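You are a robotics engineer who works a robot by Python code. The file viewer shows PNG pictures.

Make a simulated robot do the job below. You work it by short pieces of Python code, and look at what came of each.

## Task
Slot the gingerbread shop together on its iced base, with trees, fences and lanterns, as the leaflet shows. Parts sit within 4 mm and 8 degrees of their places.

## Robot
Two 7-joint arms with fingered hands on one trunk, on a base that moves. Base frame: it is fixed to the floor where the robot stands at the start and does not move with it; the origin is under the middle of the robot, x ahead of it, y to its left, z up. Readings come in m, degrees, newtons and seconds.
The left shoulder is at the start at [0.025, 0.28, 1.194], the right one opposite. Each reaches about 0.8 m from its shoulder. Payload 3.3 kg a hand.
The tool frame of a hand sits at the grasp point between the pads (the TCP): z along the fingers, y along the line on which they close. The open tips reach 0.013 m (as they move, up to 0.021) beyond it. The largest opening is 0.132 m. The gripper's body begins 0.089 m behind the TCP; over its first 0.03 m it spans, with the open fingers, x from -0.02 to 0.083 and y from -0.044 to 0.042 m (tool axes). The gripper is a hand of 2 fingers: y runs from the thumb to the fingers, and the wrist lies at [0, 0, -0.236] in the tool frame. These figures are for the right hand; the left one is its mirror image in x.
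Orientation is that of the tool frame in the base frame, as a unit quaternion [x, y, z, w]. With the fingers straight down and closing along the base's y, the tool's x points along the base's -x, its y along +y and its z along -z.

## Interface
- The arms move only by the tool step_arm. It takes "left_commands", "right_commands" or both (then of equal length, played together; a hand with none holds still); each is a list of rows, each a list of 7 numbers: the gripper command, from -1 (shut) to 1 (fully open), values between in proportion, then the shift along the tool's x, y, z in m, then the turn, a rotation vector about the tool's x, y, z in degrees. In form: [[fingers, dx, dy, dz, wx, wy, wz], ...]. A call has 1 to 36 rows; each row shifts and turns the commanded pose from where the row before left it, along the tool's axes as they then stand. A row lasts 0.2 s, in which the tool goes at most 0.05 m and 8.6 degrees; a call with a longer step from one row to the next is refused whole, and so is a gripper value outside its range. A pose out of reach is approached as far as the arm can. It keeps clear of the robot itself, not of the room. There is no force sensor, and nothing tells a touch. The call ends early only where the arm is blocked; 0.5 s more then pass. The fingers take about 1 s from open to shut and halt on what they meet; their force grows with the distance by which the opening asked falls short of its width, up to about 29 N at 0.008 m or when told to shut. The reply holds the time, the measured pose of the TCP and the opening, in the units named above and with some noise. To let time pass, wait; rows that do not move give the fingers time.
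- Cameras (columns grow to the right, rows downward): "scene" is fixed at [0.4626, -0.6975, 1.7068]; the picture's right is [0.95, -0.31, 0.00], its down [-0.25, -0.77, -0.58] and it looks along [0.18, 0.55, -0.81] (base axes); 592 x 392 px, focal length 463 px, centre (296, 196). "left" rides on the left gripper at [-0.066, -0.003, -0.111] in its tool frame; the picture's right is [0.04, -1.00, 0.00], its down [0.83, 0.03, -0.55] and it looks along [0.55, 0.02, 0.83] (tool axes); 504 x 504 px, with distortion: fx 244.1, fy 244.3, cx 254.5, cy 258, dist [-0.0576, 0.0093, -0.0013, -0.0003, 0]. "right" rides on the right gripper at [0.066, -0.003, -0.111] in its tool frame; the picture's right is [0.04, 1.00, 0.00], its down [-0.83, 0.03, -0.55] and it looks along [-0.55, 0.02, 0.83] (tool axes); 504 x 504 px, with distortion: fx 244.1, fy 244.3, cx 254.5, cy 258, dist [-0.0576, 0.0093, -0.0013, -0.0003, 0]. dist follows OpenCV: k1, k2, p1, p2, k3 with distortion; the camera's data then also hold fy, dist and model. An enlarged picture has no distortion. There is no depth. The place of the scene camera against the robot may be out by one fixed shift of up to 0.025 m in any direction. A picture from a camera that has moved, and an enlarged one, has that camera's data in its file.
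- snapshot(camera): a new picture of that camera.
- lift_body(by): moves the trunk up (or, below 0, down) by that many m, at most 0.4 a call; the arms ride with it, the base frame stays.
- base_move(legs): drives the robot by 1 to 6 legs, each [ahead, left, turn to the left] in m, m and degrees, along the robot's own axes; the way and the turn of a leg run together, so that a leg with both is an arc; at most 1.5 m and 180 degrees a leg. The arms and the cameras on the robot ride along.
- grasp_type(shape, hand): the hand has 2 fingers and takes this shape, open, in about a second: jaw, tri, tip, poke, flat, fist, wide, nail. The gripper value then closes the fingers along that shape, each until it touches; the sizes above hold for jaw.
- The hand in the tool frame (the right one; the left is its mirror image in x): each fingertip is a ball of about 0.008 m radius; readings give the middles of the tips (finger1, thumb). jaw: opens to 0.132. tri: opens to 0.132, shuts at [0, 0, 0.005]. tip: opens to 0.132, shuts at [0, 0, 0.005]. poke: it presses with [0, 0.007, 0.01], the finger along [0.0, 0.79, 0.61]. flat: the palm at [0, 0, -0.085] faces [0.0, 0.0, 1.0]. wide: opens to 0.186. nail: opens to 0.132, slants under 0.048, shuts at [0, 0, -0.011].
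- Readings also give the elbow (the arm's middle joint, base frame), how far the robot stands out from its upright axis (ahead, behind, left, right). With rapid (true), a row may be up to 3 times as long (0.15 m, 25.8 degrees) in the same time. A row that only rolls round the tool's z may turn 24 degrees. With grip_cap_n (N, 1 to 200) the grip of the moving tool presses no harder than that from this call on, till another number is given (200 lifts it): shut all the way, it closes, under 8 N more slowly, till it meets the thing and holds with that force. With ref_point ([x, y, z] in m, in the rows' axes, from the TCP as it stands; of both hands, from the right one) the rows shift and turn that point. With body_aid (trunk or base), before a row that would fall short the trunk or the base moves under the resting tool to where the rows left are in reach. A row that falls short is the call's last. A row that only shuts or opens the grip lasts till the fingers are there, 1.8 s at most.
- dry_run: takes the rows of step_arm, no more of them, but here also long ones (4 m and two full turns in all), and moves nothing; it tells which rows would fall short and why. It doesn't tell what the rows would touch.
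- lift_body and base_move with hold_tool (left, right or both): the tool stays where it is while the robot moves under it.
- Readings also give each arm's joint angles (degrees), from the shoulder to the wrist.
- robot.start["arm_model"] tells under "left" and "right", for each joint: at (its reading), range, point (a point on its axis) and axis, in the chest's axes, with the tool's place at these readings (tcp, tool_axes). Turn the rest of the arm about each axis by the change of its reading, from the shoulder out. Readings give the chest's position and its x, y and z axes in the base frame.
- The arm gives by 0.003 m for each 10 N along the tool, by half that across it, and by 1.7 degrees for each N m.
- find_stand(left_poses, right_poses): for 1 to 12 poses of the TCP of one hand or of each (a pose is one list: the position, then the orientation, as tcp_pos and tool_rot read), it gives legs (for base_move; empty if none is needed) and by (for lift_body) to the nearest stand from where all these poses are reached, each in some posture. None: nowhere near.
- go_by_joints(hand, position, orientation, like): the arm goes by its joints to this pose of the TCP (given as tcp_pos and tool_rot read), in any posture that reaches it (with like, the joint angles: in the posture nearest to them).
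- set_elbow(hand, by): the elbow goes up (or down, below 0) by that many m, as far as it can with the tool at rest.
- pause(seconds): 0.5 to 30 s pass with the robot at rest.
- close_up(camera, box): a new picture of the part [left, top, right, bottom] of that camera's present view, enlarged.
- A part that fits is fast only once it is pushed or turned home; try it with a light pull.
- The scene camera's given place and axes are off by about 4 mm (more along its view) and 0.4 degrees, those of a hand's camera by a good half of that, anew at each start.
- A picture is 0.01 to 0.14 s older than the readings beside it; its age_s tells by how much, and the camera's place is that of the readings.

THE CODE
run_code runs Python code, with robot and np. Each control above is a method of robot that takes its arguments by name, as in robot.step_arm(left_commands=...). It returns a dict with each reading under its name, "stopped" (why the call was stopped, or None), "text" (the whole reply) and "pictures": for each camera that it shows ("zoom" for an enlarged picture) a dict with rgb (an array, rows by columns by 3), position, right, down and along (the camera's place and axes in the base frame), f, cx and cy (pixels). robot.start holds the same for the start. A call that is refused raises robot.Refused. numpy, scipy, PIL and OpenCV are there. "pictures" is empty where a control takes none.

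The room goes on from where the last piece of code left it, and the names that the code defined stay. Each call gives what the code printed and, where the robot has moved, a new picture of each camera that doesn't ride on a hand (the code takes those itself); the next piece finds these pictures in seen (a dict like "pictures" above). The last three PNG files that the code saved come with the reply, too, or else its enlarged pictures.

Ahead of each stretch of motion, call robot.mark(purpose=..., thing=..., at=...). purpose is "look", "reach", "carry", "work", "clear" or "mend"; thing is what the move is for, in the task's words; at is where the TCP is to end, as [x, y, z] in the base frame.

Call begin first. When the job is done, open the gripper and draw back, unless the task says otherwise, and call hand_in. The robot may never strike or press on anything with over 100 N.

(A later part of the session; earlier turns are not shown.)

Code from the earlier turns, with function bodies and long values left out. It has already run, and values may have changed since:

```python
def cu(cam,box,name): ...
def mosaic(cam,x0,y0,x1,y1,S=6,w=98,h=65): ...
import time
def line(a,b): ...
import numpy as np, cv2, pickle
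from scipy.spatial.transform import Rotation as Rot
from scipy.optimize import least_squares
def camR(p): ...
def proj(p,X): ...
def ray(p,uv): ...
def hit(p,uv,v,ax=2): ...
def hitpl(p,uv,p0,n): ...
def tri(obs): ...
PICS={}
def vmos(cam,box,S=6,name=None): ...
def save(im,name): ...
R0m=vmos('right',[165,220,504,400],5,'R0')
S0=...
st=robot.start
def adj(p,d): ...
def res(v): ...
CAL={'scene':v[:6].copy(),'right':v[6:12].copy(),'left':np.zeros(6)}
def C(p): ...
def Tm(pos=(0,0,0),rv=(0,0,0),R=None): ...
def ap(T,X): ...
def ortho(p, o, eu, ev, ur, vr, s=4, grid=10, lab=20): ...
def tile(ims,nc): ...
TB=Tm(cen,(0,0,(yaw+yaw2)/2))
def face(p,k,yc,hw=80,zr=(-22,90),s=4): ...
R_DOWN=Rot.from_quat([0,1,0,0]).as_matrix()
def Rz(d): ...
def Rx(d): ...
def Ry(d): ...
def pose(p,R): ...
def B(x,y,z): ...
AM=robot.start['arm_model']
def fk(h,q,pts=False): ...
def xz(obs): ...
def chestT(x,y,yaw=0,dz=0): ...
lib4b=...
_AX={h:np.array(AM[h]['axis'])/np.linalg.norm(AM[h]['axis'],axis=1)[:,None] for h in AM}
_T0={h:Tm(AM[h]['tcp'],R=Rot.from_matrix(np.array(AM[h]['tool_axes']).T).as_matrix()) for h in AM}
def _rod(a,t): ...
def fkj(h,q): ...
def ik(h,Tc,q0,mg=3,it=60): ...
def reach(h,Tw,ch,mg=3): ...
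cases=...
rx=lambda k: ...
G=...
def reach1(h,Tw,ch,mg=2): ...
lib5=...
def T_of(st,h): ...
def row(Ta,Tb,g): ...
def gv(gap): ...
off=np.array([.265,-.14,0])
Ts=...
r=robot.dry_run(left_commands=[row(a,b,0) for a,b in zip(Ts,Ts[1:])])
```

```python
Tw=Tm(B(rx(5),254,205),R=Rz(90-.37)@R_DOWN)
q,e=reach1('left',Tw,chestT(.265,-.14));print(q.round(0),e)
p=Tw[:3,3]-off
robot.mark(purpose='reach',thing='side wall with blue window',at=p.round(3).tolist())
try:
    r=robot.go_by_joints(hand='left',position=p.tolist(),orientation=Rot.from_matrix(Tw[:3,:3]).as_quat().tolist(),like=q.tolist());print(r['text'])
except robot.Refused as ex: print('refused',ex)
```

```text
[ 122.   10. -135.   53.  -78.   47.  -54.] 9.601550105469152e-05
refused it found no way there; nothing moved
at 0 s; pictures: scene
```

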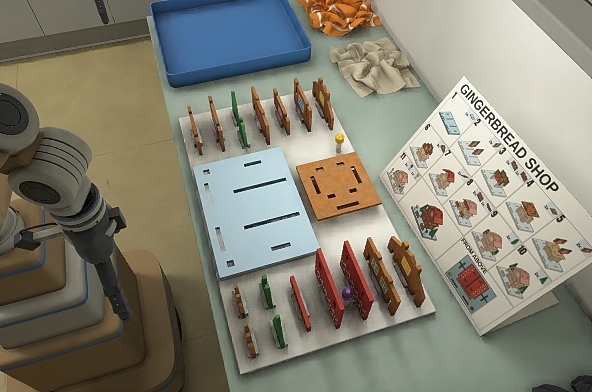

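```python
def RT(psi,tau=0):
    # right hand: yaw psi (board frame), lean tau toward the camera's side, in the plane of a pinched plate
    return TB[:3,:3]@Rz(psi)@Ry(-tau)@R_DOWN
print(RT(0,20)[:,2])
def reachR(Tw,ch,mg=2):
    Tc=np.linalg.inv(ch)@Tw;c=Tw[:3,:3]@[1,0,0];ps=np.degrees(np.arctan2(-c[1],-c[0]));
    if ps<-100:ps+=360
    best=None
    for s in([110,20,-110,90,-70,25],[120,60,-110,110,-70,25]):
        q,e=ik('right',Tc,s+[np.clip(80-ps,-160,160)],mg=mg)
        if best is None or e<best[1]:best=(q,e)
        if e<3e-4:break
    return best
def GG(t):return {'k1':(B(rx(1),254,48),RT(90,t)),'k1u':(B(rx(1),254,150),RT(90,t)),'k5':(B(rx(5),254,48),RT(90,t)),'k5u':(B(rx(5),254,140),RT(90,t)),'pl':(B(30,51,58),RT(0,t)),'pr':(B(30,-51,58),RT(0,t)),'pru':(B(30,-51,160),RT(0,t)),'k3':(B(rx(3),254,40),RT(90,t)),'pf':(B(-11,0,60),RT(90,t)),'pfu':(B(-11,0,200),RT(90,t)),
'Rk5':(B(rx(5),-254,40),RT(90,t)),'Rpb':(B(71,0,60),RT(90,t)),'fl':(B(201,-7,5),RT(90,0)),'k0':(B(rx(0),254,28),RT(90,t)),'k6':(B(rx(6),254,55),RT(90,t)),'Rk6':(B(rx(6),-254,55),RT(90,t))}
for t in(0,15):
 for x in(.24,.27,.30):
  for y in(.05,.12,.19,.26):
    ch=chestT(x,y,0,0);bad=[]
    for k,(p,Rm) in GG(t).items():
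        q,e=reachR(Tm(p,R=Rm),ch)
        if e>5e-4:bad.append(f'{k}:{e*1000:.0f}')
    print(t,x,y,' '.join(bad))
```

```text
[ 0.34201288 -0.0022291  -0.93969262]
0 0.24 0.05 k1:22 k1u:19 k5:74 k5u:71 k3:38 k0:24 k6:95 Rk6:30
0 0.24 0.12 k5:43 k5u:40 k3:5 Rk5:13 k6:66 Rk6:42
0 0.24 0.19 k5:17 k5u:17 Rk5:30 k6:46 Rk6:58
0 0.24 0.26 k5:3 k5u:5 Rk5:51 k6:33 Rk6:78
0 0.27 0.05 k1:22 k1u:18 k5:63 k5u:61 k3:31 k0:28 k6:83 Rk6:14
0 0.27 0.12 k5:32 k5u:30 k6:53 Rk6:27
0 0.27 0.19 k5:4 k5u:3 Rk5:16 k6:30 Rk6:43
0 0.27 0.26 Rk5:37 k6:17 Rk6:63
0 0.3 0.05 k1:24 k1u:18 k5:53 k5u:52 k3:26 k0:33 k6:72
0 0.3 0.12 k5:22 k5u:20 k0:1 k6:41 Rk6:12
0 0.3 0.19 Rk5:2 k6:15 Rk6:29
0 0.3 0.26 Rk5:24 k6:2 Rk6:49
15 0.24 0.05 k5:38 k5u:34 Rk5:7 k6:63 Rk6:35
15 0.24 0.12 k5:10 k5u:6 Rk5:24 k6:40 Rk6:52
15 0.24 0.19 Rk5:46 k6:26 Rk6:72
15 0.24 0.26 Rk5:70 k6:17 Rk6:95
15 0.27 0.05 k5:27 k5u:23 k6:49 Rk6:20
15 0.27 0.12 Rk5:11 k6:23 Rk6:37
15 0.27 0.19 Rk5:33 k6:9 Rk6:58
15 0.27 0.26 Rk5:57 Rk6:81
15 0.3 0.05 k5:16 k5u:13 pr:4 pru:12 k6:36 Rk6:6
15 0.3 0.12 pr:11 pru:19 pfu:1 k6:7 Rk6:24
15 0.3 0.19 pl:9 pr:2 pru:12 Rk5:21 Rk6:45
15 0.3 0.26 k1u:1 pl:7 pru:6 pfu:2 Rk5:46 k0:15 Rk6:69
at 0 s; pictures: none, as the robot has not moved
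```

```python
robot.mark(purpose='reach',thing='side wall with blue window',at=[0.598,-0.112,1.06])
r=robot.base_move(legs=[[0.28,0.21,0]]);print(r['text']);ST=r
```

```text
time: 3.0
left_tcp_pos: [0.6253, 0.642, 1.0381]
left_tool_rot: [0.0, 1.0, 0.0, -0.001]
left_finger_gap: 0.1318
left_shape: jaw
left_fingertips: [[-0.0001, 0.0746, 0.0052], [-0.0001, -0.0748, 0.0046]]
left_joint angles: [134.8, -12.2, 112.5, 108.0, 64.7, 36.3, -95.6]
left_elbow: [0.5219, 0.4521, 1.385]
right_tcp_pos: [0.6005, -0.113, 1.0606]
right_tool_rot: [0.0, 1.0, 0.0, -0.002]
right_finger_gap: 0.1318
right_shape: jaw
right_fingertips: [[-0.0005, 0.0744, 0.005], [-0.0003, -0.074, 0.0051]]
right_joint angles: [143.6, 46.5, -117.6, 121.1, -83.7, 35.5, 67.9]
right_elbow: [0.4533, -0.2658, 1.3568]
trunk travel left (down, up): [-0.475, 0.286]
robot x, y, heading: [0.2791, 0.2077, 0.2]
stands out: [0.437, 0.301, 0.517, 0.545]
chest position: [0.2902, 0.2089, 1.1924]
chest axes: [[0.9996, 0.0011, -0.0295], [-0.0011, 1.0, 0.0002], [0.0295, -0.0002, 0.9996]]
at 3 s; pictures: scene
```

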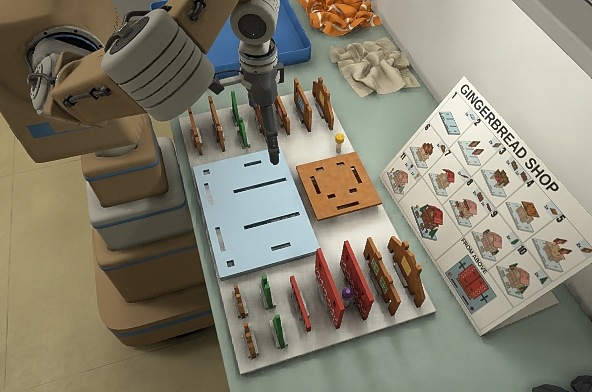

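```python
R1=vmos('right',[0,0,504,440],3,'R1');R1['T']=T_of(ST,'right');print(R1['rgb'].shape,R1['position'])
R0m['T']=T_of(st,'right')
save(R1['rgb'],'t.png')
Sh1=vmos('scene',[225,10,300,175],6,'Sh1');save(Sh1['rgb'],'t2.png')
```

```text
(1435, 1650, 3) [ 0.5341 -0.115   1.1719]
at 3 s; pictures: t.png, t2.png
```

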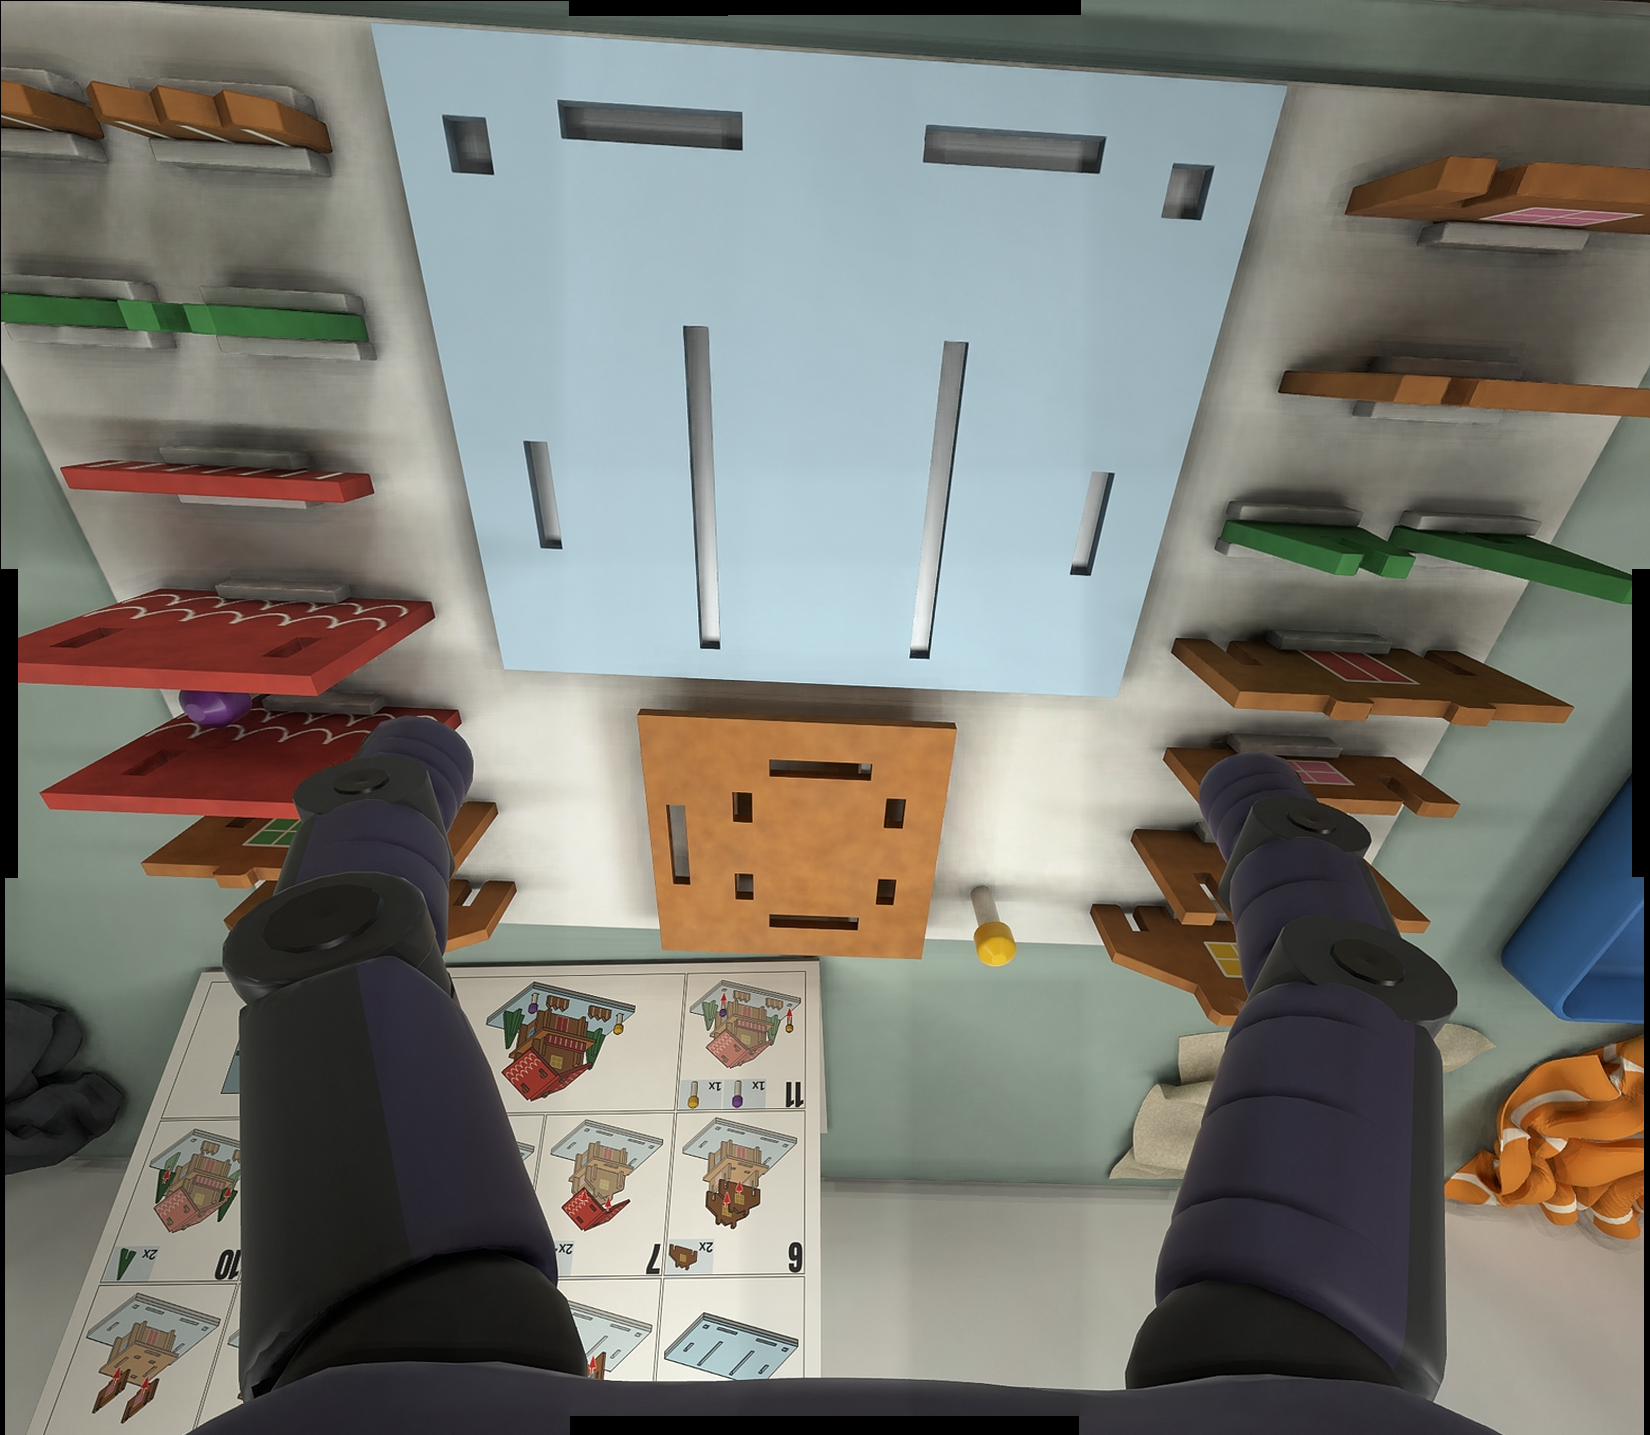

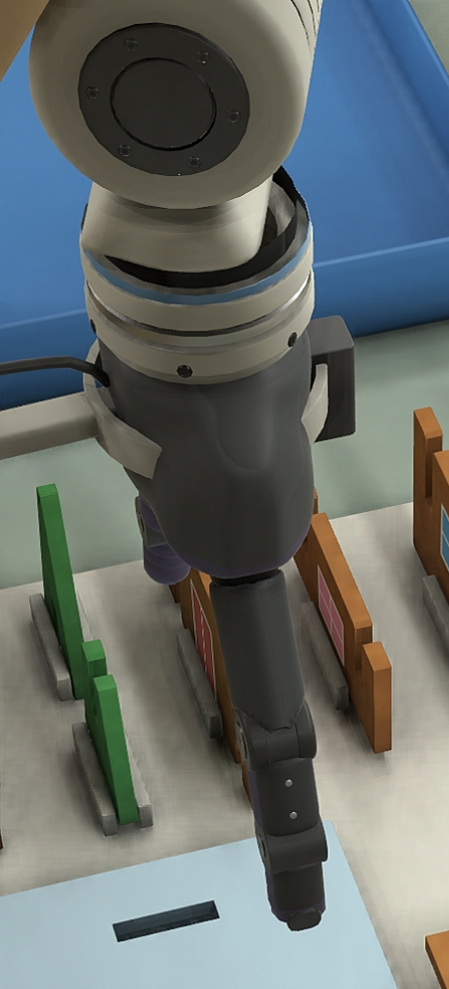

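```python
lib6=r'''
D=dict(t=7.3,sw=9.4,BX=109.2,BY=152.4,bt=8.,hx=30.4,hy=50.8,ssl=63.7,tx=30.3,ty=119.5,tsl=21.3,fx=-89.1,fy=62.5,fsl=31.4,lx=-81.2,ly=126.6,ls=7.5,
 sW=62.2,sH=78.,sx=41.,ns=5.,sD=43.5, wW=72.5,wH=70.,wD=35.5,tb0=18.,tb1=33.,tbH=77.,
 uH=58.,uT=7.5,uL=27.,uD=32.5, gE=44.5,gP=89.5,g0=20.5,g1=33.5,gT=91.,gD=24.5,
 rW=64.5,rL=99.5,rhw=5.2,rh0=58.,rh1=82.5, aW=56.,aH=32.,aL=25., eW=30.3,eT=8.,eL=19.5,eH=73.5,eD=39.5,eP=13.,pW=30.,pH=96.,pT=3.6,pD=32.,
 cW=30.,cH=42.5,cV=31., FW=77.,F0=-92.,F1=67.,Fhx=4.9,Fh0=16.,Fh1=35.,Fsl=28.5,Fax=-77.,Fal=26.5)
def sym(r): return r+[(-a,b) for a,b in r[::-1] if a!=0]
def rect(x0,x1,y0,y1): return [(x0,y0),(x0,y1),(x1,y1),(x1,y0)]
def prof(kind,D):
    g=type('o',(),D);c=1.2;n=g.ns
    if kind=='base':
        w=g.sw/2;H=[]
        for s in(-1,1):
            H+=[rect(g.hx-g.ssl,g.hx+g.ssl,s*g.hy-w,s*g.hy+w),rect(g.tx-g.tsl,g.tx+g.tsl,s*g.ty-w,s*g.ty+w),rect(g.fx-w,g.fx+w,s*g.fy-g.fsl,s*g.fy+g.fsl),rect(g.lx-g.ls,g.lx+g.ls,s*g.ly-g.ls,s*g.ly+g.ls)]
        return [rect(-g.BX,g.BX,-g.BY,g.BY)[::-1]]+H
    if kind=='floor':
        w=g.sw/2;H=[rect(g.Fax-w,g.Fax+w,-g.Fal,g.Fal)]
        for s in(-1,1):
            H.append(rect(-g.Fsl,g.Fsl,s*g.hy-w,s*g.hy+w))
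            for k in(-1,1):H.append(rect(k*g.sx-g.Fhx,k*g.sx+g.Fhx,min(s*g.Fh0,s*g.Fh1),max(s*g.Fh0,s*g.Fh1)))
        return [rect(g.F0,g.F1,-g.FW,g.FW)[::-1]]+H
    up=lambda x,H,Dp:[(x+n+c,H),(x+n,H-c),(x+n,Dp),(x-n,Dp),(x-n,H-c),(x-n-c,H)]
    dn=lambda x,Dp:[(x-n-c,0),(x-n,c),(x-n,Dp),(x+n,Dp),(x+n,c),(x+n+c,0)]
    if kind=='side': return [sym([(g.sW-c,0),(g.sW,c),(g.sW,g.sH)]+up(g.sx,g.sH,g.sD))]
    if kind=='upper': return [sym([(g.uL,0),(g.uL,g.uT),(g.sW,g.uT),(g.sW,g.uH)]+up(g.sx,g.uH,g.uD))]
    if kind=='wall': return [sym(dn(g.hy,g.wD)+[(g.wW,0),(g.wW,g.wH),(g.tb1,g.wH),(g.tb1,g.tbH-c),(g.tb1-c,g.tbH),(g.tb0+c,g.tbH),(g.tb0,g.tbH-c),(g.tb0,g.wH)])]
    if kind=='gable':
        z=lambda y:g.gP-(g.gP-g.gE)*y/g.wW
        return [sym(dn(g.hy,g.gD)+[(g.wW,0),(g.wW,g.gE),(g.g1,z(g.g1)),(g.g1,g.gT-2),(g.g1-2,g.gT),(g.g0+2,g.gT),(g.g0,g.gT-2),(g.g0,z(g.g0)),(0,g.gP)])]
    if kind=='roof': return [sym([(g.rW,0),(g.rW,g.rL)])]+[rect(s*g.sx-g.rhw,s*g.sx+g.rhw,g.rh0,g.rh1) for s in(-1,1)]
    if kind=='rail': return [sym([(g.aL,0),(g.aL,g.uT),(g.aW,g.uT),(g.aW,g.aH)])]
    if kind=='tlow': return [sym([(g.eL,0),(g.eL,g.eT),(g.eW,g.eT),(g.eP,g.eH)]+up(0,g.eH,g.eD)[:3])]
    if kind=='ttop': return [sym(dn(0,g.pD)[3:]+[(g.pW,0),(g.pT,g.pH)])]
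    if kind=='fence':
        w=g.cW;return [sym([(w-c,0),(w,c),(w,g.cV),(w*2/3,g.cH),(w/3,g.cV),(0,g.cH)])]
LOC={'base':lambda D:(np.eye(3),-D['bt'],0.),'floor':lambda D:(np.eye(3),0.,D['t'])}
PL=np.array([[0,0,1],[1,0,0],[0,1,0.]])   # (a,b,w)->(x=w,y=a,z=b)
def loc(kind,D): return LOC[kind](D) if kind in LOC else (PL,-D['t']/2,D['t']/2)
def verts(kind,D):
    P=np.vstack(prof(kind,D));L,w0,w1=loc(kind,D);n=len(P)
    return np.vstack([np.c_[P,np.full(n,w0)],np.c_[P,np.full(n,w1)]])@L.T/1000
_G={}
def geom(kind):
    key=(kind,hash(tuple(np.round(list(D.values()),2))))
    if key in _G:return _G[key]
    ps=[np.array(p,float) for p in prof(kind,D)];L,w0,w1=loc(kind,D);N=sum(map(len,ps));E=[];o=0
    for P in ps:
        m=len(P);d=np.roll(P,-1,0)-P;nr=np.c_[d[:,1],-d[:,0],np.zeros(m)];nr/=np.linalg.norm(nr,axis=1)[:,None]
        for i in range(m):
            j=(i+1)%m
            E.append((o+i,o+j,L@nr[i],L@[0,0,-1.]));E.append((N+o+i,N+o+j,L@nr[i],L@[0,0,1.]))
            if min(np.linalg.norm(d[i]),np.linalg.norm(d[j]))>3.2:E.append((o+j,N+o+j,L@nr[i],L@nr[j]))
        o+=m
    lo=ps[0].min(0)-1;hi=ps[0].max(0)+1;S=8
    M=np.zeros((int((hi[1]-lo[1])*S)+1,int((hi[0]-lo[0])*S)+1),np.uint8)
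    for k,P in enumerate(ps):cv2.fillPoly(M,[np.round(((P-lo)*S-.5)*16).astype(np.int32)],1 if k==0 else 0,shift=4)
    M=cv2.erode(M,np.ones((3,3),np.uint8))
    _G[key]=dict(V=verts(kind,D),E=E,M=M,lo=np.r_[lo,w0+.1],hi=np.r_[hi,w1-.1],S=S,L=L);return _G[key]
def occl(o,cam,X):
    g=geom(o['kind']);Ti=np.linalg.inv(o['T']);a=ap(Ti,cam)@g['L']*1000;b=ap(Ti,X)@g['L']*1000;d=b-a
    with np.errstate(all='ignore'):
        t0=(g['lo']-a)/d;t1=(g['hi']-a)/d
    tl=np.minimum(t0,t1).max(1).clip(0,1);th=np.minimum(np.maximum(t0,t1).min(1),1-.5/np.linalg.norm(d,axis=1))
    out=np.zeros(len(X),bool);i=np.where(th>tl)[0]
    if len(i):
        t=tl[i,None]+(th-tl)[i,None]*np.linspace(0,1,40);P=a[:2]+t[...,None]*d[i,None,:2];ij=((P-g['lo'][:2])*g['S']).astype(int)
        out[i]=g['M'][ij[...,1].clip(0,g['M'].shape[0]-1),ij[...,0].clip(0,g['M'].shape[1]-1)].any(1)
    return out
def samples(p,name,OB,step=10):
    o=OB[name];g=geom(o['kind']);V=ap(o['T'],g['V']);Rm=o['T'][:3,:3];cam=p['position'];out=[]
    dep=(V-cam)@camR(p)[2];uv=proj(p,V)
    for a,b,n1,n2 in g['E']:
        if min(dep[a],dep[b])<.02 or np.linalg.norm(V[a]-V[b])<.0032:continue
        v=cam-(V[a]+V[b])/2;v/=np.linalg.norm(v);f1=Rm@n1@v;f2=Rm@n2@v
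        if max(f1,f2)<=0.0:continue
        l=np.linalg.norm(uv[b]-uv[a])
        if l<9:continue
        k=int(min(60,max(1,(l-8)//step)));t=(4+(np.arange(k)+.5)/k*(l-8))/l
        t=t*dep[a]/(t*dep[a]+(1-t)*dep[b])
        e=(uv[b]-uv[a])/l
        out.append(np.c_[np.full(k,a),np.full(k,b),t,np.full(k,-e[1]),np.full(k,e[0]),np.full(k,min(f1,f2)<=0)])
    if not out:return np.zeros((0,8))
    s=np.vstack(out);X=V[s[:,0].astype(int)]*(1-s[:,2:3])+V[s[:,1].astype(int)]*s[:,2:3];u=proj(p,X);H,W=p['rgb'].shape[:2]
    k=(u[:,0]>8)&(u[:,0]<W-8)&(u[:,1]>8)&(u[:,1]<H-8);s,X,u=s[k],X[k],u[k];k=np.ones(len(s),bool)
    for q in OB.values():
        if len(X):k&=~occl(q,cam,X)
    return np.c_[s,u][k]
HUE={'base':(190,225,.08),'roof':(-14,13,.4),'rail':(-14,13,.4),'tlow':(85,150,.3),'ttop':(85,150,.3)}
def iscol(kind,c):
    h=cv2.cvtColor((c/255).astype(np.float32).reshape(1,-1,3),cv2.COLOR_RGB2HSV)[0];a,b,s=HUE.get(kind,(14,42,.45))
    return ((h[:,0]-a)%360<b-a)&(h[:,1]>s)&(h[:,2]>.04)
def detect(p0,p,name,OB,rad,step=10):
    s=samples(p,name,OB,step)
    if not len(s):return np.zeros((0,8))
    if 'f32' not in p0:p0['f32']=cv2.GaussianBlur(p0['rgb'].astype(np.float32),(0,0),.7)
    n=s[:,3:5];u=s[:,6:8];e=np.c_[n[:,1],-n[:,0]];r=np.arange(-rad-4,rad+4.01,.5)
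    pr=0
    for k in(-2,-1,0,1,2):
        xy=(u[:,None]+r[None,:,None]*n[:,None]+1.3*k*e[:,None]-.5).astype(np.float32)
        pr=pr+cv2.remap(p0['f32'],xy[...,0],xy[...,1],cv2.INTER_LINEAR)/5
    gr=np.linalg.norm(np.gradient(pr,axis=1),axis=2)*2
    grs=np.linalg.norm(np.gradient(np.sqrt(pr.clip(0)+10),axis=1),axis=2)*40
    col=iscol(OB[name]['kind'],pr).reshape(pr.shape[:2]);dark=pr.max(2)<3
    ok=(np.roll(col,5,1)|np.roll(col,-5,1))&~(np.roll(dark,5,1)|np.roll(dark,-5,1))
    pk=(gr>=np.roll(gr,1,1))&(gr>np.roll(gr,-1,1))&(np.abs(r)<=rad)&(grs>3.)&ok
    sc=np.where(pk,np.minimum(grs,14)*np.exp(-.5*(r/(.6*rad))**2),0);j=sc.argmax(1);i=np.arange(len(s));good=sc[i,j]>0;j=j.clip(1,len(r)-2)
    a,b,c=gr[i,j-1],gr[i,j],gr[i,j+1];d=r[j]+.5*.5*(a-c)/np.minimum(a-2*b+c,-1e-9)
    s[:,6:8]=u+d[:,None]*n;return s[good]
def draw(p,OB,names=None,col=(0,255,255),im=None):
    im=p['rgb'].copy() if im is None else im
    for nme in names or OB:
        for u in samples(p,nme,OB,5)[:,6:8]:cv2.circle(im,tuple(np.round((u-.5)*8).astype(int)),7,col,-1,cv2.LINE_AA,3)
    return im
'''
open('lib6.py','w').write(lib6);exec(lib6)
OB={'base':dict(kind='base',T=TB.copy())}
def rack(name,kind,k,y): OB[name]=dict(kind=kind,T=TB@Tm(np.array([rx(k),y,-17.5])/1000))
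rack('upA','upper',0,254);rack('sideA','side',1,254);rack('tlowL','tlow',2,214);rack('ttopL','ttop',2,295);rack('door','wall',3,254);rack('upB','upper',4,254);rack('sideB','side',5,254);rack('gabL','gable',6,254)
rack('fenA','fence',0,-213.5);rack('fenB','fence',0,-294.5);rack('tlowR','tlow',1,-213.5);rack('ttopR','ttop',1,-294.5);rack('rail','rail',2,-254);rack('roofA','roof',3,-254);rack('roofB','roof',4,-254);rack('back','wall',5,-254);rack('gabR','gable',6,-254)
OB['floor']=dict(kind='floor',T=TB@Tm(np.array([201.5,5.3,4.7])/1000,R=Rz(90)))
t=time.time();a=draw(C(R1),OB);print(time.time()-t)
save(a[:1050],'t.png')
```

```text
0.46985697746276855
at 3 s; pictures: t.png
```

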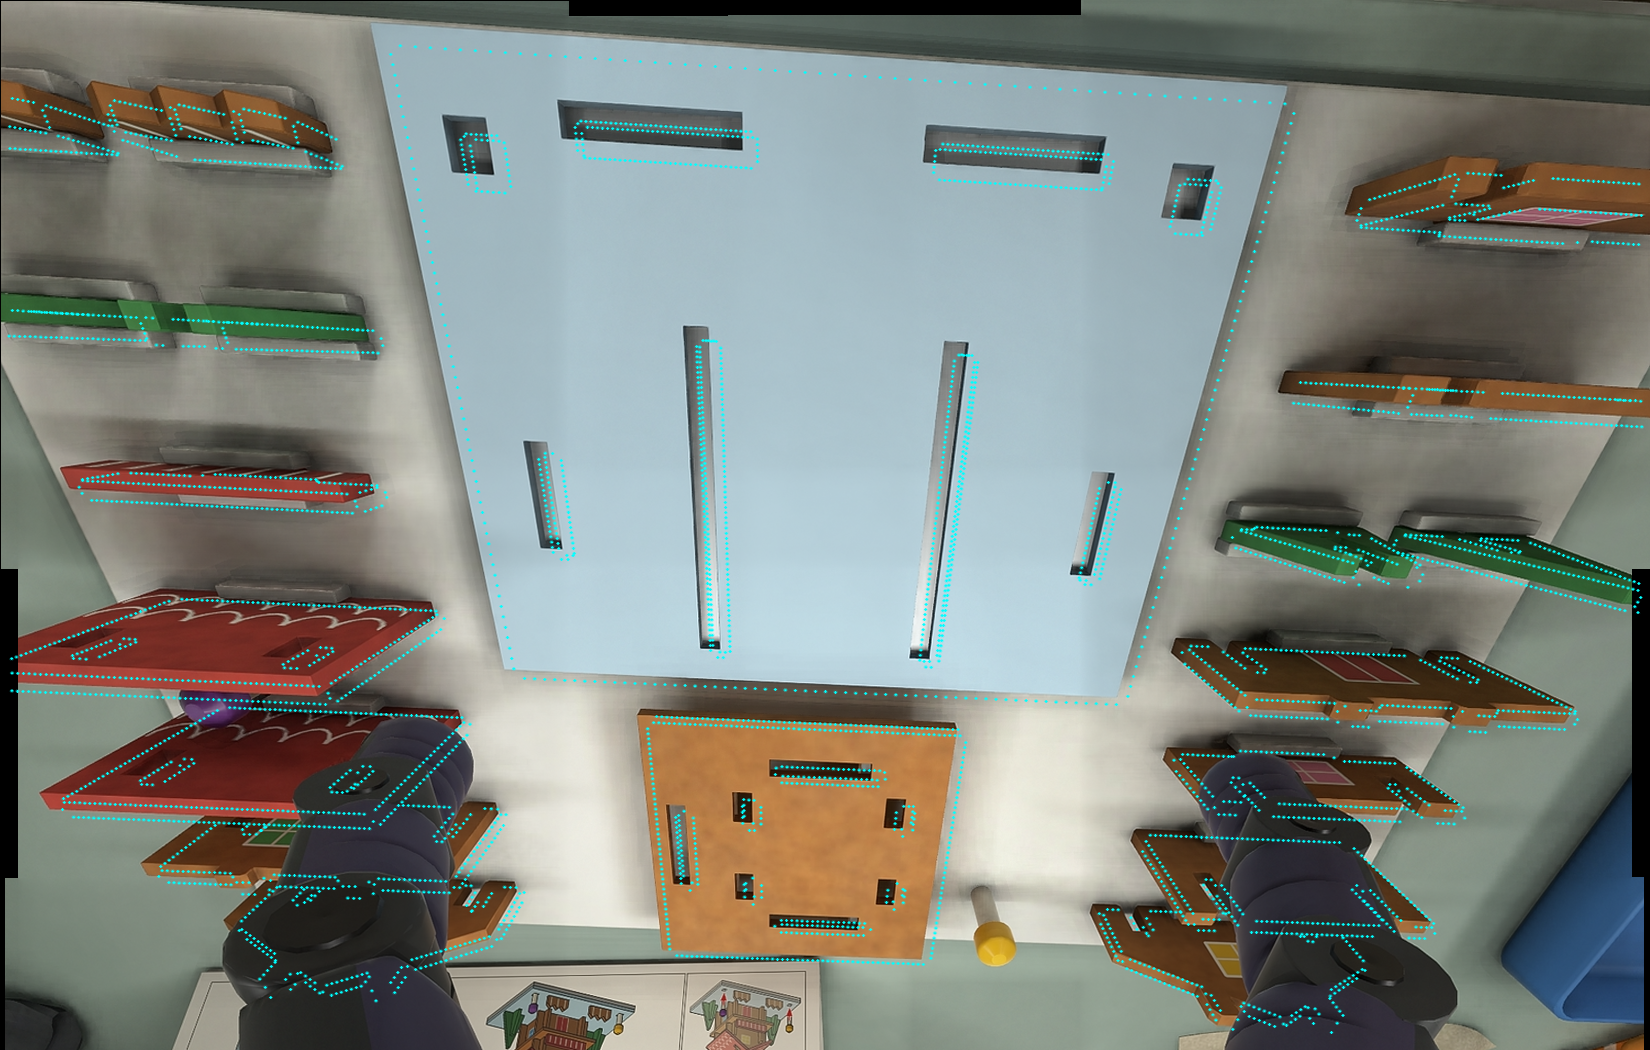

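```python
lib7=r'''
def cam_of(p):
    if 'fit' not in p: 
        q=C(p);p['fit']={k:q[k] for k in('position','right','down','along')}
    q={k:p[k] for k in('f','cx','cy','rgb')};q.update(p['fit']);q['cam']='scene';return q
def setfit(p,q): p['fit']={k:np.array(q[k]) for k in('position','right','down','along')}
def dT(T,d,c=np.zeros(3)):
    Rm=cv2.Rodrigues(np.array(d[3:6],float))[0];return T@Tm(np.array(d[:3])+c-Rm@c,R=Rm)
def cen_of(kind):
    V=geom(kind)['V'];return (V.min(0)+V.max(0))/2
def bundle(pics,OB,objs=(),cams=(),dims=(),use=None,rads=(8,5,3),sig_o=(.003,.03),sig_c=(.01,.02),step=10,verbose=True,sig_d=1.):
    # pics: pictures; objs: names whose pose is free; cams: indices of pics whose pose is free
    objs=list(objs);cams=list(cams);dims=list(dims);use=list(use or OB)
    T0={n:OB[n]['T'].copy() for n in objs};c0=[cam_of(p) for p in pics];D0=dict(D);cn={n:cen_of(OB[n]['kind']) for n in objs}
    no,nc,nd=len(objs),len(cams),len(dims);x=np.zeros(6*no+6*nc+nd)
    so=lambda n:(lambda s:np.repeat(s,3) if len(s)==2 else np.array(s))(sig_o[n] if isinstance(sig_o,dict) else sig_o)
    sg=np.concatenate([so(n) for n in objs]+[np.repeat(sig_c,3)]*nc+[np.full(nd,sig_d)])
    def state(x):
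        Ts={n:OB[n]['T'] for n in use};Ts.update({n:dT(T0[n],x[6*i:6*i+6],cn[n]) for i,n in enumerate(objs)})
        cs=list(c0)
        for i,k in enumerate(cams):cs[k]=adj(c0[k],x[6*no+6*i:6*no+6*i+6])
        Dd=dict(D0);Dd.update({k:D0[k]+x[6*no+6*nc+i] for i,k in enumerate(dims)});return Ts,cs,Dd
    def rs(s,V,T,c):
        X=ap(T,V[s[:,0].astype(int)]*(1-s[:,2:3])+V[s[:,1].astype(int)]*s[:,2:3]);return ((proj(c,X)-s[:,6:8])*s[:,3:5]).sum(1)
    for rad in rads:
        Ts,cs,Dd=state(x);blk=[]
        for k,p in enumerate(pics):
            for n in use:
                if n in p.get('skip',()):continue
                if not(n in objs or k in cams or nd):continue
                s=detect(p,cs[k],n,{a:b for a,b in OB.items() if a not in p.get('skip',())},rad,step)
                if len(s):blk.append((k,n,s))
        for it in range(4):
            Ts,cs,Dd=state(x);kinds={OB[n]['kind'] for n in use};Vs={kd:verts(kd,Dd) for kd in kinds}
            dV={kd:[verts(kd,{**Dd,k:Dd[k]+.01}) for k in dims] for kd in kinds}
            A=np.diag(1/sg**2);b=-x/sg**2;stat={}
            for k,n,s in blk:
                kd=OB[n]['kind'];V=Vs[kd];r=rs(s,V,Ts[n],cs[k]);J=[];ix=[]
                if n in objs:
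                    i=6*objs.index(n)
                    for j in range(6):
                        d=x[i:i+6].copy();d[j]+=1e-5;J.append((rs(s,V,dT(T0[n],d,cn[n]),cs[k])-r)/1e-5);ix.append(i+j)
                if k in cams:
                    i=6*no+6*cams.index(k)
                    for j in range(6):
                        d=x[i:i+6].copy();d[j]+=1e-5;J.append((rs(s,V,Ts[n],adj(c0[k],d))-r)/1e-5);ix.append(i+j)
                for j in range(nd):
                    if np.abs(dV[kd][j]-V).max()>0:J.append((rs(s,dV[kd][j],Ts[n],cs[k])-r)/.01);ix.append(6*no+6*nc+j)
                stat[(k,n)]=(len(r),float(np.median(abs(r))))
                if not ix:continue
                J=np.array(J).T;w=1/(1+(r/max(.6,rad/4))**2)/1.5**2
                A[np.ix_(ix,ix)]+=J.T@(J*w[:,None]);b[ix]-=J.T@(w*r)
            x=x+np.linalg.solve(A,b)
        Ts,cs,Dd=state(x)
        for n in objs:OB[n]['T']=Ts[n]
        for k in cams:setfit(pics[k],cs[k])
        D.update(Dd)
    sd=np.sqrt(np.diag(np.linalg.inv(A)))
    if verbose:
        for k in range(len(pics)):
            v=[s for (a,n),s in stat.items() if a==k]
            if v:print(' pic',k,'n',sum(a for a,b in v),'med %.2f'%(sum(a*b for a,b in v)/sum(a for a,b in v)),end=';')
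        print()
    return dict(sd={n:sd[6*i:6*i+6] for i,n in enumerate(objs)},sdd=dict(zip(dims,sd[6*no+6*nc:])),stat=stat,sdc=sd[6*no:6*no+6*nc])
def show(T,ref=None):
    M=np.linalg.inv(OB['base']['T'] if ref is None else ref)@T
    return ' '.join('%.1f'%a for a in M[:3,3]*1000)+' | '+' '.join('%.2f'%a for a in Rot.from_matrix(M[:3,:3]).as_euler('xyz',degrees=True))
def pnp(p,X,uv):
    c=cam_of(p);s=least_squares(lambda d:np.r_[(proj(adj(c,d),X)-uv).ravel(),d/.02],np.zeros(6),x_scale=.001);setfit(p,adj(c,s.x));return s
'''
open('lib7.py','w').write(lib7);exec(lib7)
pnp(R1,[B(-109.2,-152.4,0),B(-109.2,152.4,0),B(109.2,152.4,0),B(109.2,-152.4,0)],np.array([(372,24),(1286,86),(1118,696),(504,669)]))
pics=[S0,R0m,R1]
t=time.time()
o=bundle(pics,OB,cams=[0,1,2],use=['base'],rads=(6,4))
names=[n for n in OB if n!='base']
o=bundle(pics,OB,objs=names,cams=[0,1,2],rads=(8,5),sig_o=(.001,.01))
o=bundle(pics,OB,objs=names,cams=[0,1,2],dims=[k for k in D if k!='BY'],rads=(6,4,3,3),sig_o=(.001,.01))
print(time.time()-t)
print({k:(round(D[k],1),round(o['sdd'].get(k,0),1)) for k in D})
for n in names:print(n,show(OB[n]['T']))
```

```text
pic 0 n 635 med 0.38; pic 1 n 451 med 0.34; pic 2 n 652 med 0.52;
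 pic 0 n 2584 med 0.60; pic 1 n 1876 med 0.55; pic 2 n 2018 med 0.59;
 pic 0 n 2550 med 0.17; pic 1 n 1828 med 0.19; pic 2 n 1993 med 0.18;
18.376036643981934
{'t': (np.float64(7.8), np.float64(0.0)), 'sw': (np.float64(9.7), np.float64(0.0)), 'BX': (np.float64(109.6), np.float64(0.0)), 'BY': (152.4, 0), 'bt': (np.float64(7.7), np.float64(0.1)), 'hx': (np.float64(30.5), np.float64(0.2)), 'hy': (np.float64(50.8), np.float64(0.0)), 'ssl': (np.float64(63.9), np.float64(0.2)), 'tx': (np.float64(30.5), np.float64(0.2)), 'ty': (np.float64(119.9), np.float64(0.1)), 'tsl': (np.float64(21.2), np.float64(0.2)), 'fx': (np.float64(-89.4), np.float64(0.1)), 'fy': (np.float64(63.0), np.float64(0.1)), 'fsl': (np.float64(31.4), np.float64(0.1)), 'lx': (np.float64(-81.3), np.float64(0.1)), 'ly': (np.float64(127.1), np.float64(0.1)), 'ls': (np.float64(7.4), np.float64(0.1)), 'sW': (np.float64(62.8), np.float64(0.1)), 'sH': (np.float64(78.0), np.float64(0.3)), 'sx': (np.float64(40.7), np.float64(0.1)), 'ns': (np.float64(5.1), np.float64(0.1)), 'sD': (np.float64(42.9), np.float64(0.4)), 'wW': (np.float64(72.9), np.float64(0.1)), 'wH': (np.float64(70.3), np.float64(0.3)), 'wD': (np.float64(36.1), np.float64(0.5)), 'tb0': (np.float64(18.7), np.float64(0.2)), 'tb1': (np.float64(34.1), np.float64(0.2)), 'tbH': (np.float64(77.5), np.float64(0.4)), 'uH': (np.float64(57.6), np.float64(0.4)), 'uT': (np.float64(7.3), np.float64(0.4)), 'uL': (np.float64(26.8), np.float64(0.9)), 'uD': (np.float64(31.7), np.float64(0.5)), 'gE': (np.float64(44.8), np.float64(0.3)), 'gP': (np.float64(90.1), np.float64(0.4)), 'g0': (np.float64(20.5), np.float64(0.2)), 'g1': (np.float64(34.4), np.float64(0.1)), 'gT': (np.float64(91.5), np.float64(0.4)), 'gD': (np.float64(25.0), np.float64(0.5)), 'rW': (np.float64(64.9), np.float64(0.1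)), 'rL': (np.float64(100.1), np.float64(0.2)), 'rhw': (np.float64(5.4), np.float64(0.1)), 'rh0': (np.float64(58.1), np.float64(0.3)), 'rh1': (np.float64(82.7), np.float64(0.3)), 'aW': (np.float64(55.7), np.float64(0.2)), 'aH': (np.float64(32.2), np.float64(0.5)), 'aL': (np.float64(24.9), np.float64(0.9)), 'eW': (np.float64(31.3), np.float64(0.2)), 'eT': (np.float64(9.3), np.float64(0.6)), 'eL': (np.float64(19.4), np.float64(0.8)), 'eH': (np.float64(72.5), np.float64(0.5)), 'eD': (np.float64(38.9), np.float64(0.5)), 'eP': (np.float64(14.1), np.float64(0.1)), 'pW': (np.float64(29.9), np.float64(0.2)), 'pH': (np.float64(96.0), np.float64(0.6)), 'pT': (np.float64(3.1), np.float64(0.2)), 'pD': (np.float64(32.3), np.float64(0.6)), 'cW': (np.float64(30.4), np.float64(0.1)), 'cH': (np.float64(41.5), np.float64(0.5)), 'cV': (np.float64(31.3), np.float64(0.5)), 'FW': (np.float64(77.1), np.float64(0.1)), 'F0': (np.float64(-91.4), np.float64(0.1)), 'F1': (np.float64(67.0), np.float64(0.1)), 'Fhx': (np.float64(5.2), np.float64(0.1)), 'Fh0': (np.float64(17.2), np.float64(0.2)), 'Fh1': (np.float64(35.6), np.float64(0.2)), 'Fsl': (np.float64(26.5), np.float64(0.2)), 'Fax': (np.float64(-76.2), np.float64(0.1)), 'Fal': (np.float64(26.3), np.float64(0.3))}
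upA -83.4 254.0 -17.7 | 0.02 0.05 0.01
sideA -26.5 254.0 -17.6 | 0.03 0.07 0.04
tlowL 30.8 213.8 -17.3 | 0.62 -0.38 0.18
ttopL 30.7 295.1 -17.6 | 0.40 -0.10 0.06
door 87.4 254.0 -17.3 | 0.04 0.05 0.01
upB 144.4 254.1 -17.8 | 0.15 -0.10 0.01
sideB 201.3 254.0 -17.6 | 0.07 -0.07 0.02
gabL 258.0 253.9 -16.8 | 0.04 0.09 -0.05
fenA -84.2 -213.6 -19.1 | -0.16 1.29 -0.09
fenB -83.3 -294.7 -19.3 | 0.15 -0.17 -0.04
tlowR -26.4 -213.4 -17.7 | 0.00 0.05 0.00
ttopR -26.4 -294.8 -17.9 | 0.03 -0.01 0.04
rail 31.2 -254.0 -18.2 | 0.01 -1.08 0.03
roofA 87.3 -254.1 -17.9 | 0.02 0.03 -0.01
roofB 144.3 -254.1 -17.9 | 0.03 0.00 -0.01
back 201.2 -254.1 -17.6 | 0.01 0.03 -0.02
gabR 257.9 -254.2 -17.3 | -0.04 0.15 -0.06
floor 202.3 5.1 4.4 | 0.00 -0.01 90.00
at 3 s; pictures: none, as the robot has not moved
```

```python
lib8=r'''
HP=[]   # hand pictures with a fitted pose
def tie(scale=True,verbose=True):
    c0=OB['base']['T'][:3,3].copy()
    def S(v):
        Rm=Rot.from_rotvec(v[3:6]).as_matrix();s=1+v[6];return Rm,s,(lambda X:c0+v[:3]+s*(Rm@(X-c0)))
    def f(v):
        Rm,s,F=S(v);o=[v[7:10]/.0025,v[10:13]/.004,(Rm@OB['base']['T'][:3,2])[:2]/.0005,[v[6]/(.02 if scale else 1e-6)]]
        for p in HP:
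            q=adj(p,v[7:13]);c=cam_of(p)
            o+=[(F(c['position'])-q['position'])/.0007,Rot.from_matrix(Rm@camR(c).T@camR(q)).as_rotvec()/.0015]
        return np.concatenate(o)
    s_=least_squares(f,np.r_[np.zeros(7),CAL['right']],x_scale=.001,loss='soft_l1',f_scale=2);v=s_.x;Rm,s,F=S(v)
    if verbose:
        print('shift',(v[:3]*1000).round(1),'rot',np.degrees(v[3:6]).round(2),'scale',round(s,4),'cal',(v[7:10]*1000).round(1),np.degrees(v[10:13]).round(2))
        print(' sd',(np.sqrt(np.diag(np.linalg.inv(s_.jac.T@s_.jac)))*1000).round(1))
        for r in s_.fun[9:].reshape(-1,6)[-6:]:print('  res',(r[:3]*.7).round(1),np.degrees(r[3:]*.0015).round(2))
    CAL['right']=v[7:13].copy()
    for o in OB.values():o['T']=Tm(F(o['T'][:3,3]),R=Rm@o['T'][:3,:3])
    for k in D:D[k]=float(D[k]*s)
    for p in {id(p):p for p in list(PICS.values())+HP}.values():
        if 'fit' in p:
            p['fit']={'position':F(p['fit']['position']),**{k:Rm@p['fit'][k] for k in('right','down','along')}}
    c=cam_of(S0);CAL['scene']=np.r_[c['position']-S0['position'],Rot.from_matrix(camR(c)@camR(S0).T).as_rotvec()]
    global TB;TB=OB['base']['T']
from scipy.spatial.transform import Slerp
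from scipy.ndimage import gaussian_filter1d
def plan(T0,wps,g0,vmax=.04,wmax=7.5,blend=.03,vend=.008,acc=.012):
    # wps: list of (T, gap[, vmax of that leg]); corners are rounded; returns poses and gaps per row
    Ts=[T0]+[w[0] for w in wps];gs=[g0]+[w[1] for w in wps];vs=[w[2] if len(w)>2 else vmax for w in wps]
    P=np.array([T[:3,3] for T in Ts]);Q=Rot.from_matrix([T[:3,:3] for T in Ts])
    an=np.degrees((Q[:-1].inv()*Q[1:]).magnitude());L=np.maximum(np.maximum(np.linalg.norm(np.diff(P,axis=0),axis=1),an/wmax*vmax),1e-4)
    S=np.r_[0,np.cumsum(L)];n=max(20,int(S[-1]/.0005));s=np.linspace(0,S[-1],n);ds=s[1]
    q=Slerp(S,Q)(s.clip(0,S[-1])).as_quat();q*=np.cumprod(np.r_[1,np.sign((q[1:]*q[:-1]).sum(1))])[:,None]
    Y=np.c_[np.array([np.interp(s,S,P[:,i]) for i in range(3)]).T,q,np.interp(s,S,gs)]
    if len(wps)>1 and blend:
        m=min(n-1,int(blend/ds));Z=np.vstack([2*Y[0]-Y[m:0:-1],Y,2*Y[-1]-Y[-2:-m-2:-1]]);k=np.bartlett(2*m+1);k/=k.sum()
        Y=np.array([np.convolve(z,k,'valid') for z in Z.T]).T
    v=np.array(vs)[np.clip(np.searchsorted(S,s,'right')-1,0,len(L)-1)].astype(float);v[0]=min(v[0],vend);v[-1]=min(v[-1],vend)
    for i in range(1,n):v[i]=min(v[i],np.sqrt(v[i-1]**2+2*acc*ds))
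    for i in range(n-2,-1,-1):v[i]=min(v[i],np.sqrt(v[i+1]**2+2*acc*ds))
    t=np.r_[0,np.cumsum(ds*2/(v[1:]+v[:-1]))];N=max(1,int(np.ceil(t[-1]-.05)));tt=np.linspace(0,t[-1],N+1)[1:]
    Y=np.array([np.interp(tt,t,y) for y in Y.T]).T
    return [Tm(y[:3],R=Rot.from_quat(y[3:7]).as_matrix()) for y in Y],Y[:,7]
GAP=[.132]
def now(): return T_of(ST,'right')
def brief(r):
    T=T_of(r,'right');M=TB[:3,:3].T@T[:3,:3]@R_DOWN.T
    print('t',r['time'],'stopped',r['stopped'],'tcp(B)',(ap(np.linalg.inv(TB),T[:3,3])*1000).round(1),'ZYX',Rot.from_matrix(M).as_euler('ZYX',degrees=True).round(2),'gap',r['right_finger_gap'],'q',r['right_joint angles'])
    ex=[l for l in r['text'].split('\n') if not l.startswith(('time','left_','right_','trunk travel','robot x','stands out','chest'))]
    if ex:print(ex)
def mkrows(wps,T0=None,**k):
    T0=now() if T0 is None else T0;Ts,gs=plan(T0,wps,GAP[0],**k)
    return [row(a,b,gv(g)) for a,b,g in zip([T0]+Ts,Ts,gs)]
def check(wps,**k):
    rows=mkrows(wps,**k);print(len(rows),'rows:',robot.dry_run(right_commands=rows[:36])['text'].split('\n')[0])
def go(wps,extra=(),kw={},force=False,**k):
    global ST
    rows=mkrows(wps,**k)+list(extra)
    if not force:
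        tx=robot.dry_run(right_commands=rows)['text']
        if 'fall short' in tx:print('NOT MOVED',tx);raise RuntimeError('dry run')
    ST=robot.step_arm(right_commands=rows,**kw);GAP[0]=(rows[-1][0]+1)/2*.132;brief(ST)
    T=now();E=wps[-1][0];print('  rows',len(rows),'miss',((T[:3,3]-E[:3,3])*1000).round(1),np.degrees(Rot.from_matrix(T[:3,:3]@E[:3,:3].T).as_rotvec()).round(2))
    if ST['stopped']:raise RuntimeError('stopped')
    return ST
def hpic(name=None,box=[0,0,504,440],S=3):
    p=vmos('right',box,S,name);p['T']=now();return p
def box_of(cam,X,m=8):
    b=robot.snapshot(camera=cam)['pictures'][cam];b['cam']=cam;u=proj(C(b),X);H,W=b['rgb'].shape[:2]
    return [int(max(0,u[:,0].min()-m)),int(max(0,u[:,1].min()-m)),int(min(W,u[:,0].max()+m)),int(min(H,u[:,1].max()+m))]
def VW(n):return ap(OB[n]['T'],geom(OB[n]['kind'])['V'])
def spic(X,m=12,name=None):
    return vmos('scene',box_of('scene',X,m),6,name)
def up(T,dz):return Tm([0,0,dz])@T
'''
open('lib8.py','w').write(lib8);exec(lib8)
HP[:]=[R0m,R1];tie();print(TB[:3,3],CAL['scene'].round(4))
print({k:round(v,1) for k,v in D.items()})
```

```text
shift [-3.9 -4.4  5.8] rot [-0.    0.   -0.06] scale 0.9827 cal [-0. -0. -0.] [ 0.18 -0.03 -0.04]
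 sd [2.6 2.6 2.7 0.5 0.5 2.3 2.8 2.5 2.5 2.5 1.1 1.7 2.2]
  res [-0.  -0.1 -0.1] [-0.09 -0.   -0.07]
  res [0.  0.1 0.1] [ 0.1  -0.02  0.07]
[ 0.56021943 -0.11734444  0.8311937 ] [ 0.0024  0.0038 -0.0186  0.0061 -0.0083  0.0033]
{'t': 7.7, 'sw': 9.6, 'BX': 107.7, 'BY': 149.8, 'bt': 7.6, 'hx': 30.0, 'hy': 50.0, 'ssl': 62.8, 'tx': 30.0, 'ty': 117.9, 'tsl': 20.9, 'fx': -87.9, 'fy': 61.9, 'fsl': 30.9, 'lx': -79.9, 'ly': 124.9, 'ls': 7.3, 'sW': 61.7, 'sH': 76.7, 'sx': 40.0, 'ns': 5.0, 'sD': 42.2, 'wW': 71.7, 'wH': 69.1, 'wD': 35.4, 'tb0': 18.4, 'tb1': 33.5, 'tbH': 76.2, 'uH': 56.6, 'uT': 7.2, 'uL': 26.3, 'uD': 31.2, 'gE': 44.1, 'gP': 88.5, 'g0': 20.2, 'g1': 33.8, 'gT': 89.9, 'gD': 24.6, 'rW': 63.8, 'rL': 98.4, 'rhw': 5.3, 'rh0': 57.1, 'rh1': 81.3, 'aW': 54.7, 'aH': 31.6, 'aL': 24.5, 'eW': 30.8, 'eT': 9.1, 'eL': 19.1, 'eH': 71.2, 'eD': 38.2, 'eP': 13.9, 'pW': 29.3, 'pH': 94.4, 'pT': 3.0, 'pD': 31.8, 'cW': 29.8, 'cH': 40.8, 'cV': 30.8, 'FW': 75.8, 'F0': -89.8, 'F1': 65.8, 'Fhx': 5.1, 'Fh0': 16.9, 'Fh1': 35.0, 'Fsl': 26.1, 'Fax': -74.9, 'Fal': 25.8}
at 3 s; pictures: none, as the robot has not moved
```

```python
def B(x,y,z):return ap(TB,np.array([x,y,z])/1000)
def RT(psi,tau=0):return TB[:3,:3]@Rz(psi)@Ry(-tau)@R_DOWN
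def grasp_T(n,y,z,tau=15,psi=90):
    return Tm(ap(OB[n]['T'],np.array([0,y,z])/1000),R=RT(psi,tau))
Tg=grasp_T('sideB',0,D['sH']-14);print(show(Tg))
robot.mark(purpose='reach',thing='side wall with blue window',at=Tg[:3,3].round(3).tolist())
go([(up(Tg,.052),.032)])
P=hpic('R2');save(draw(cam_of(P),OB),'t.png')
```

```text
197.8 249.5 45.4 | -180.00 15.00 -90.00
t 7.0 stopped None tcp(B) [195.9 249.7  99. ] ZYX [ 89.96 -14.96  -0.1 ] gap 0.031 q [113.9, 4.9, -128.3, 73.7, -43.3, 34.9, -10.6]
["right joints allow a turn about the tool's z of: [210.0, -170.0]"]
  rows 15 miss [-1.9  0.2  1.6] [-0.05 -0.1  -0.07]
at 7 s; pictures: scene, t.png
```

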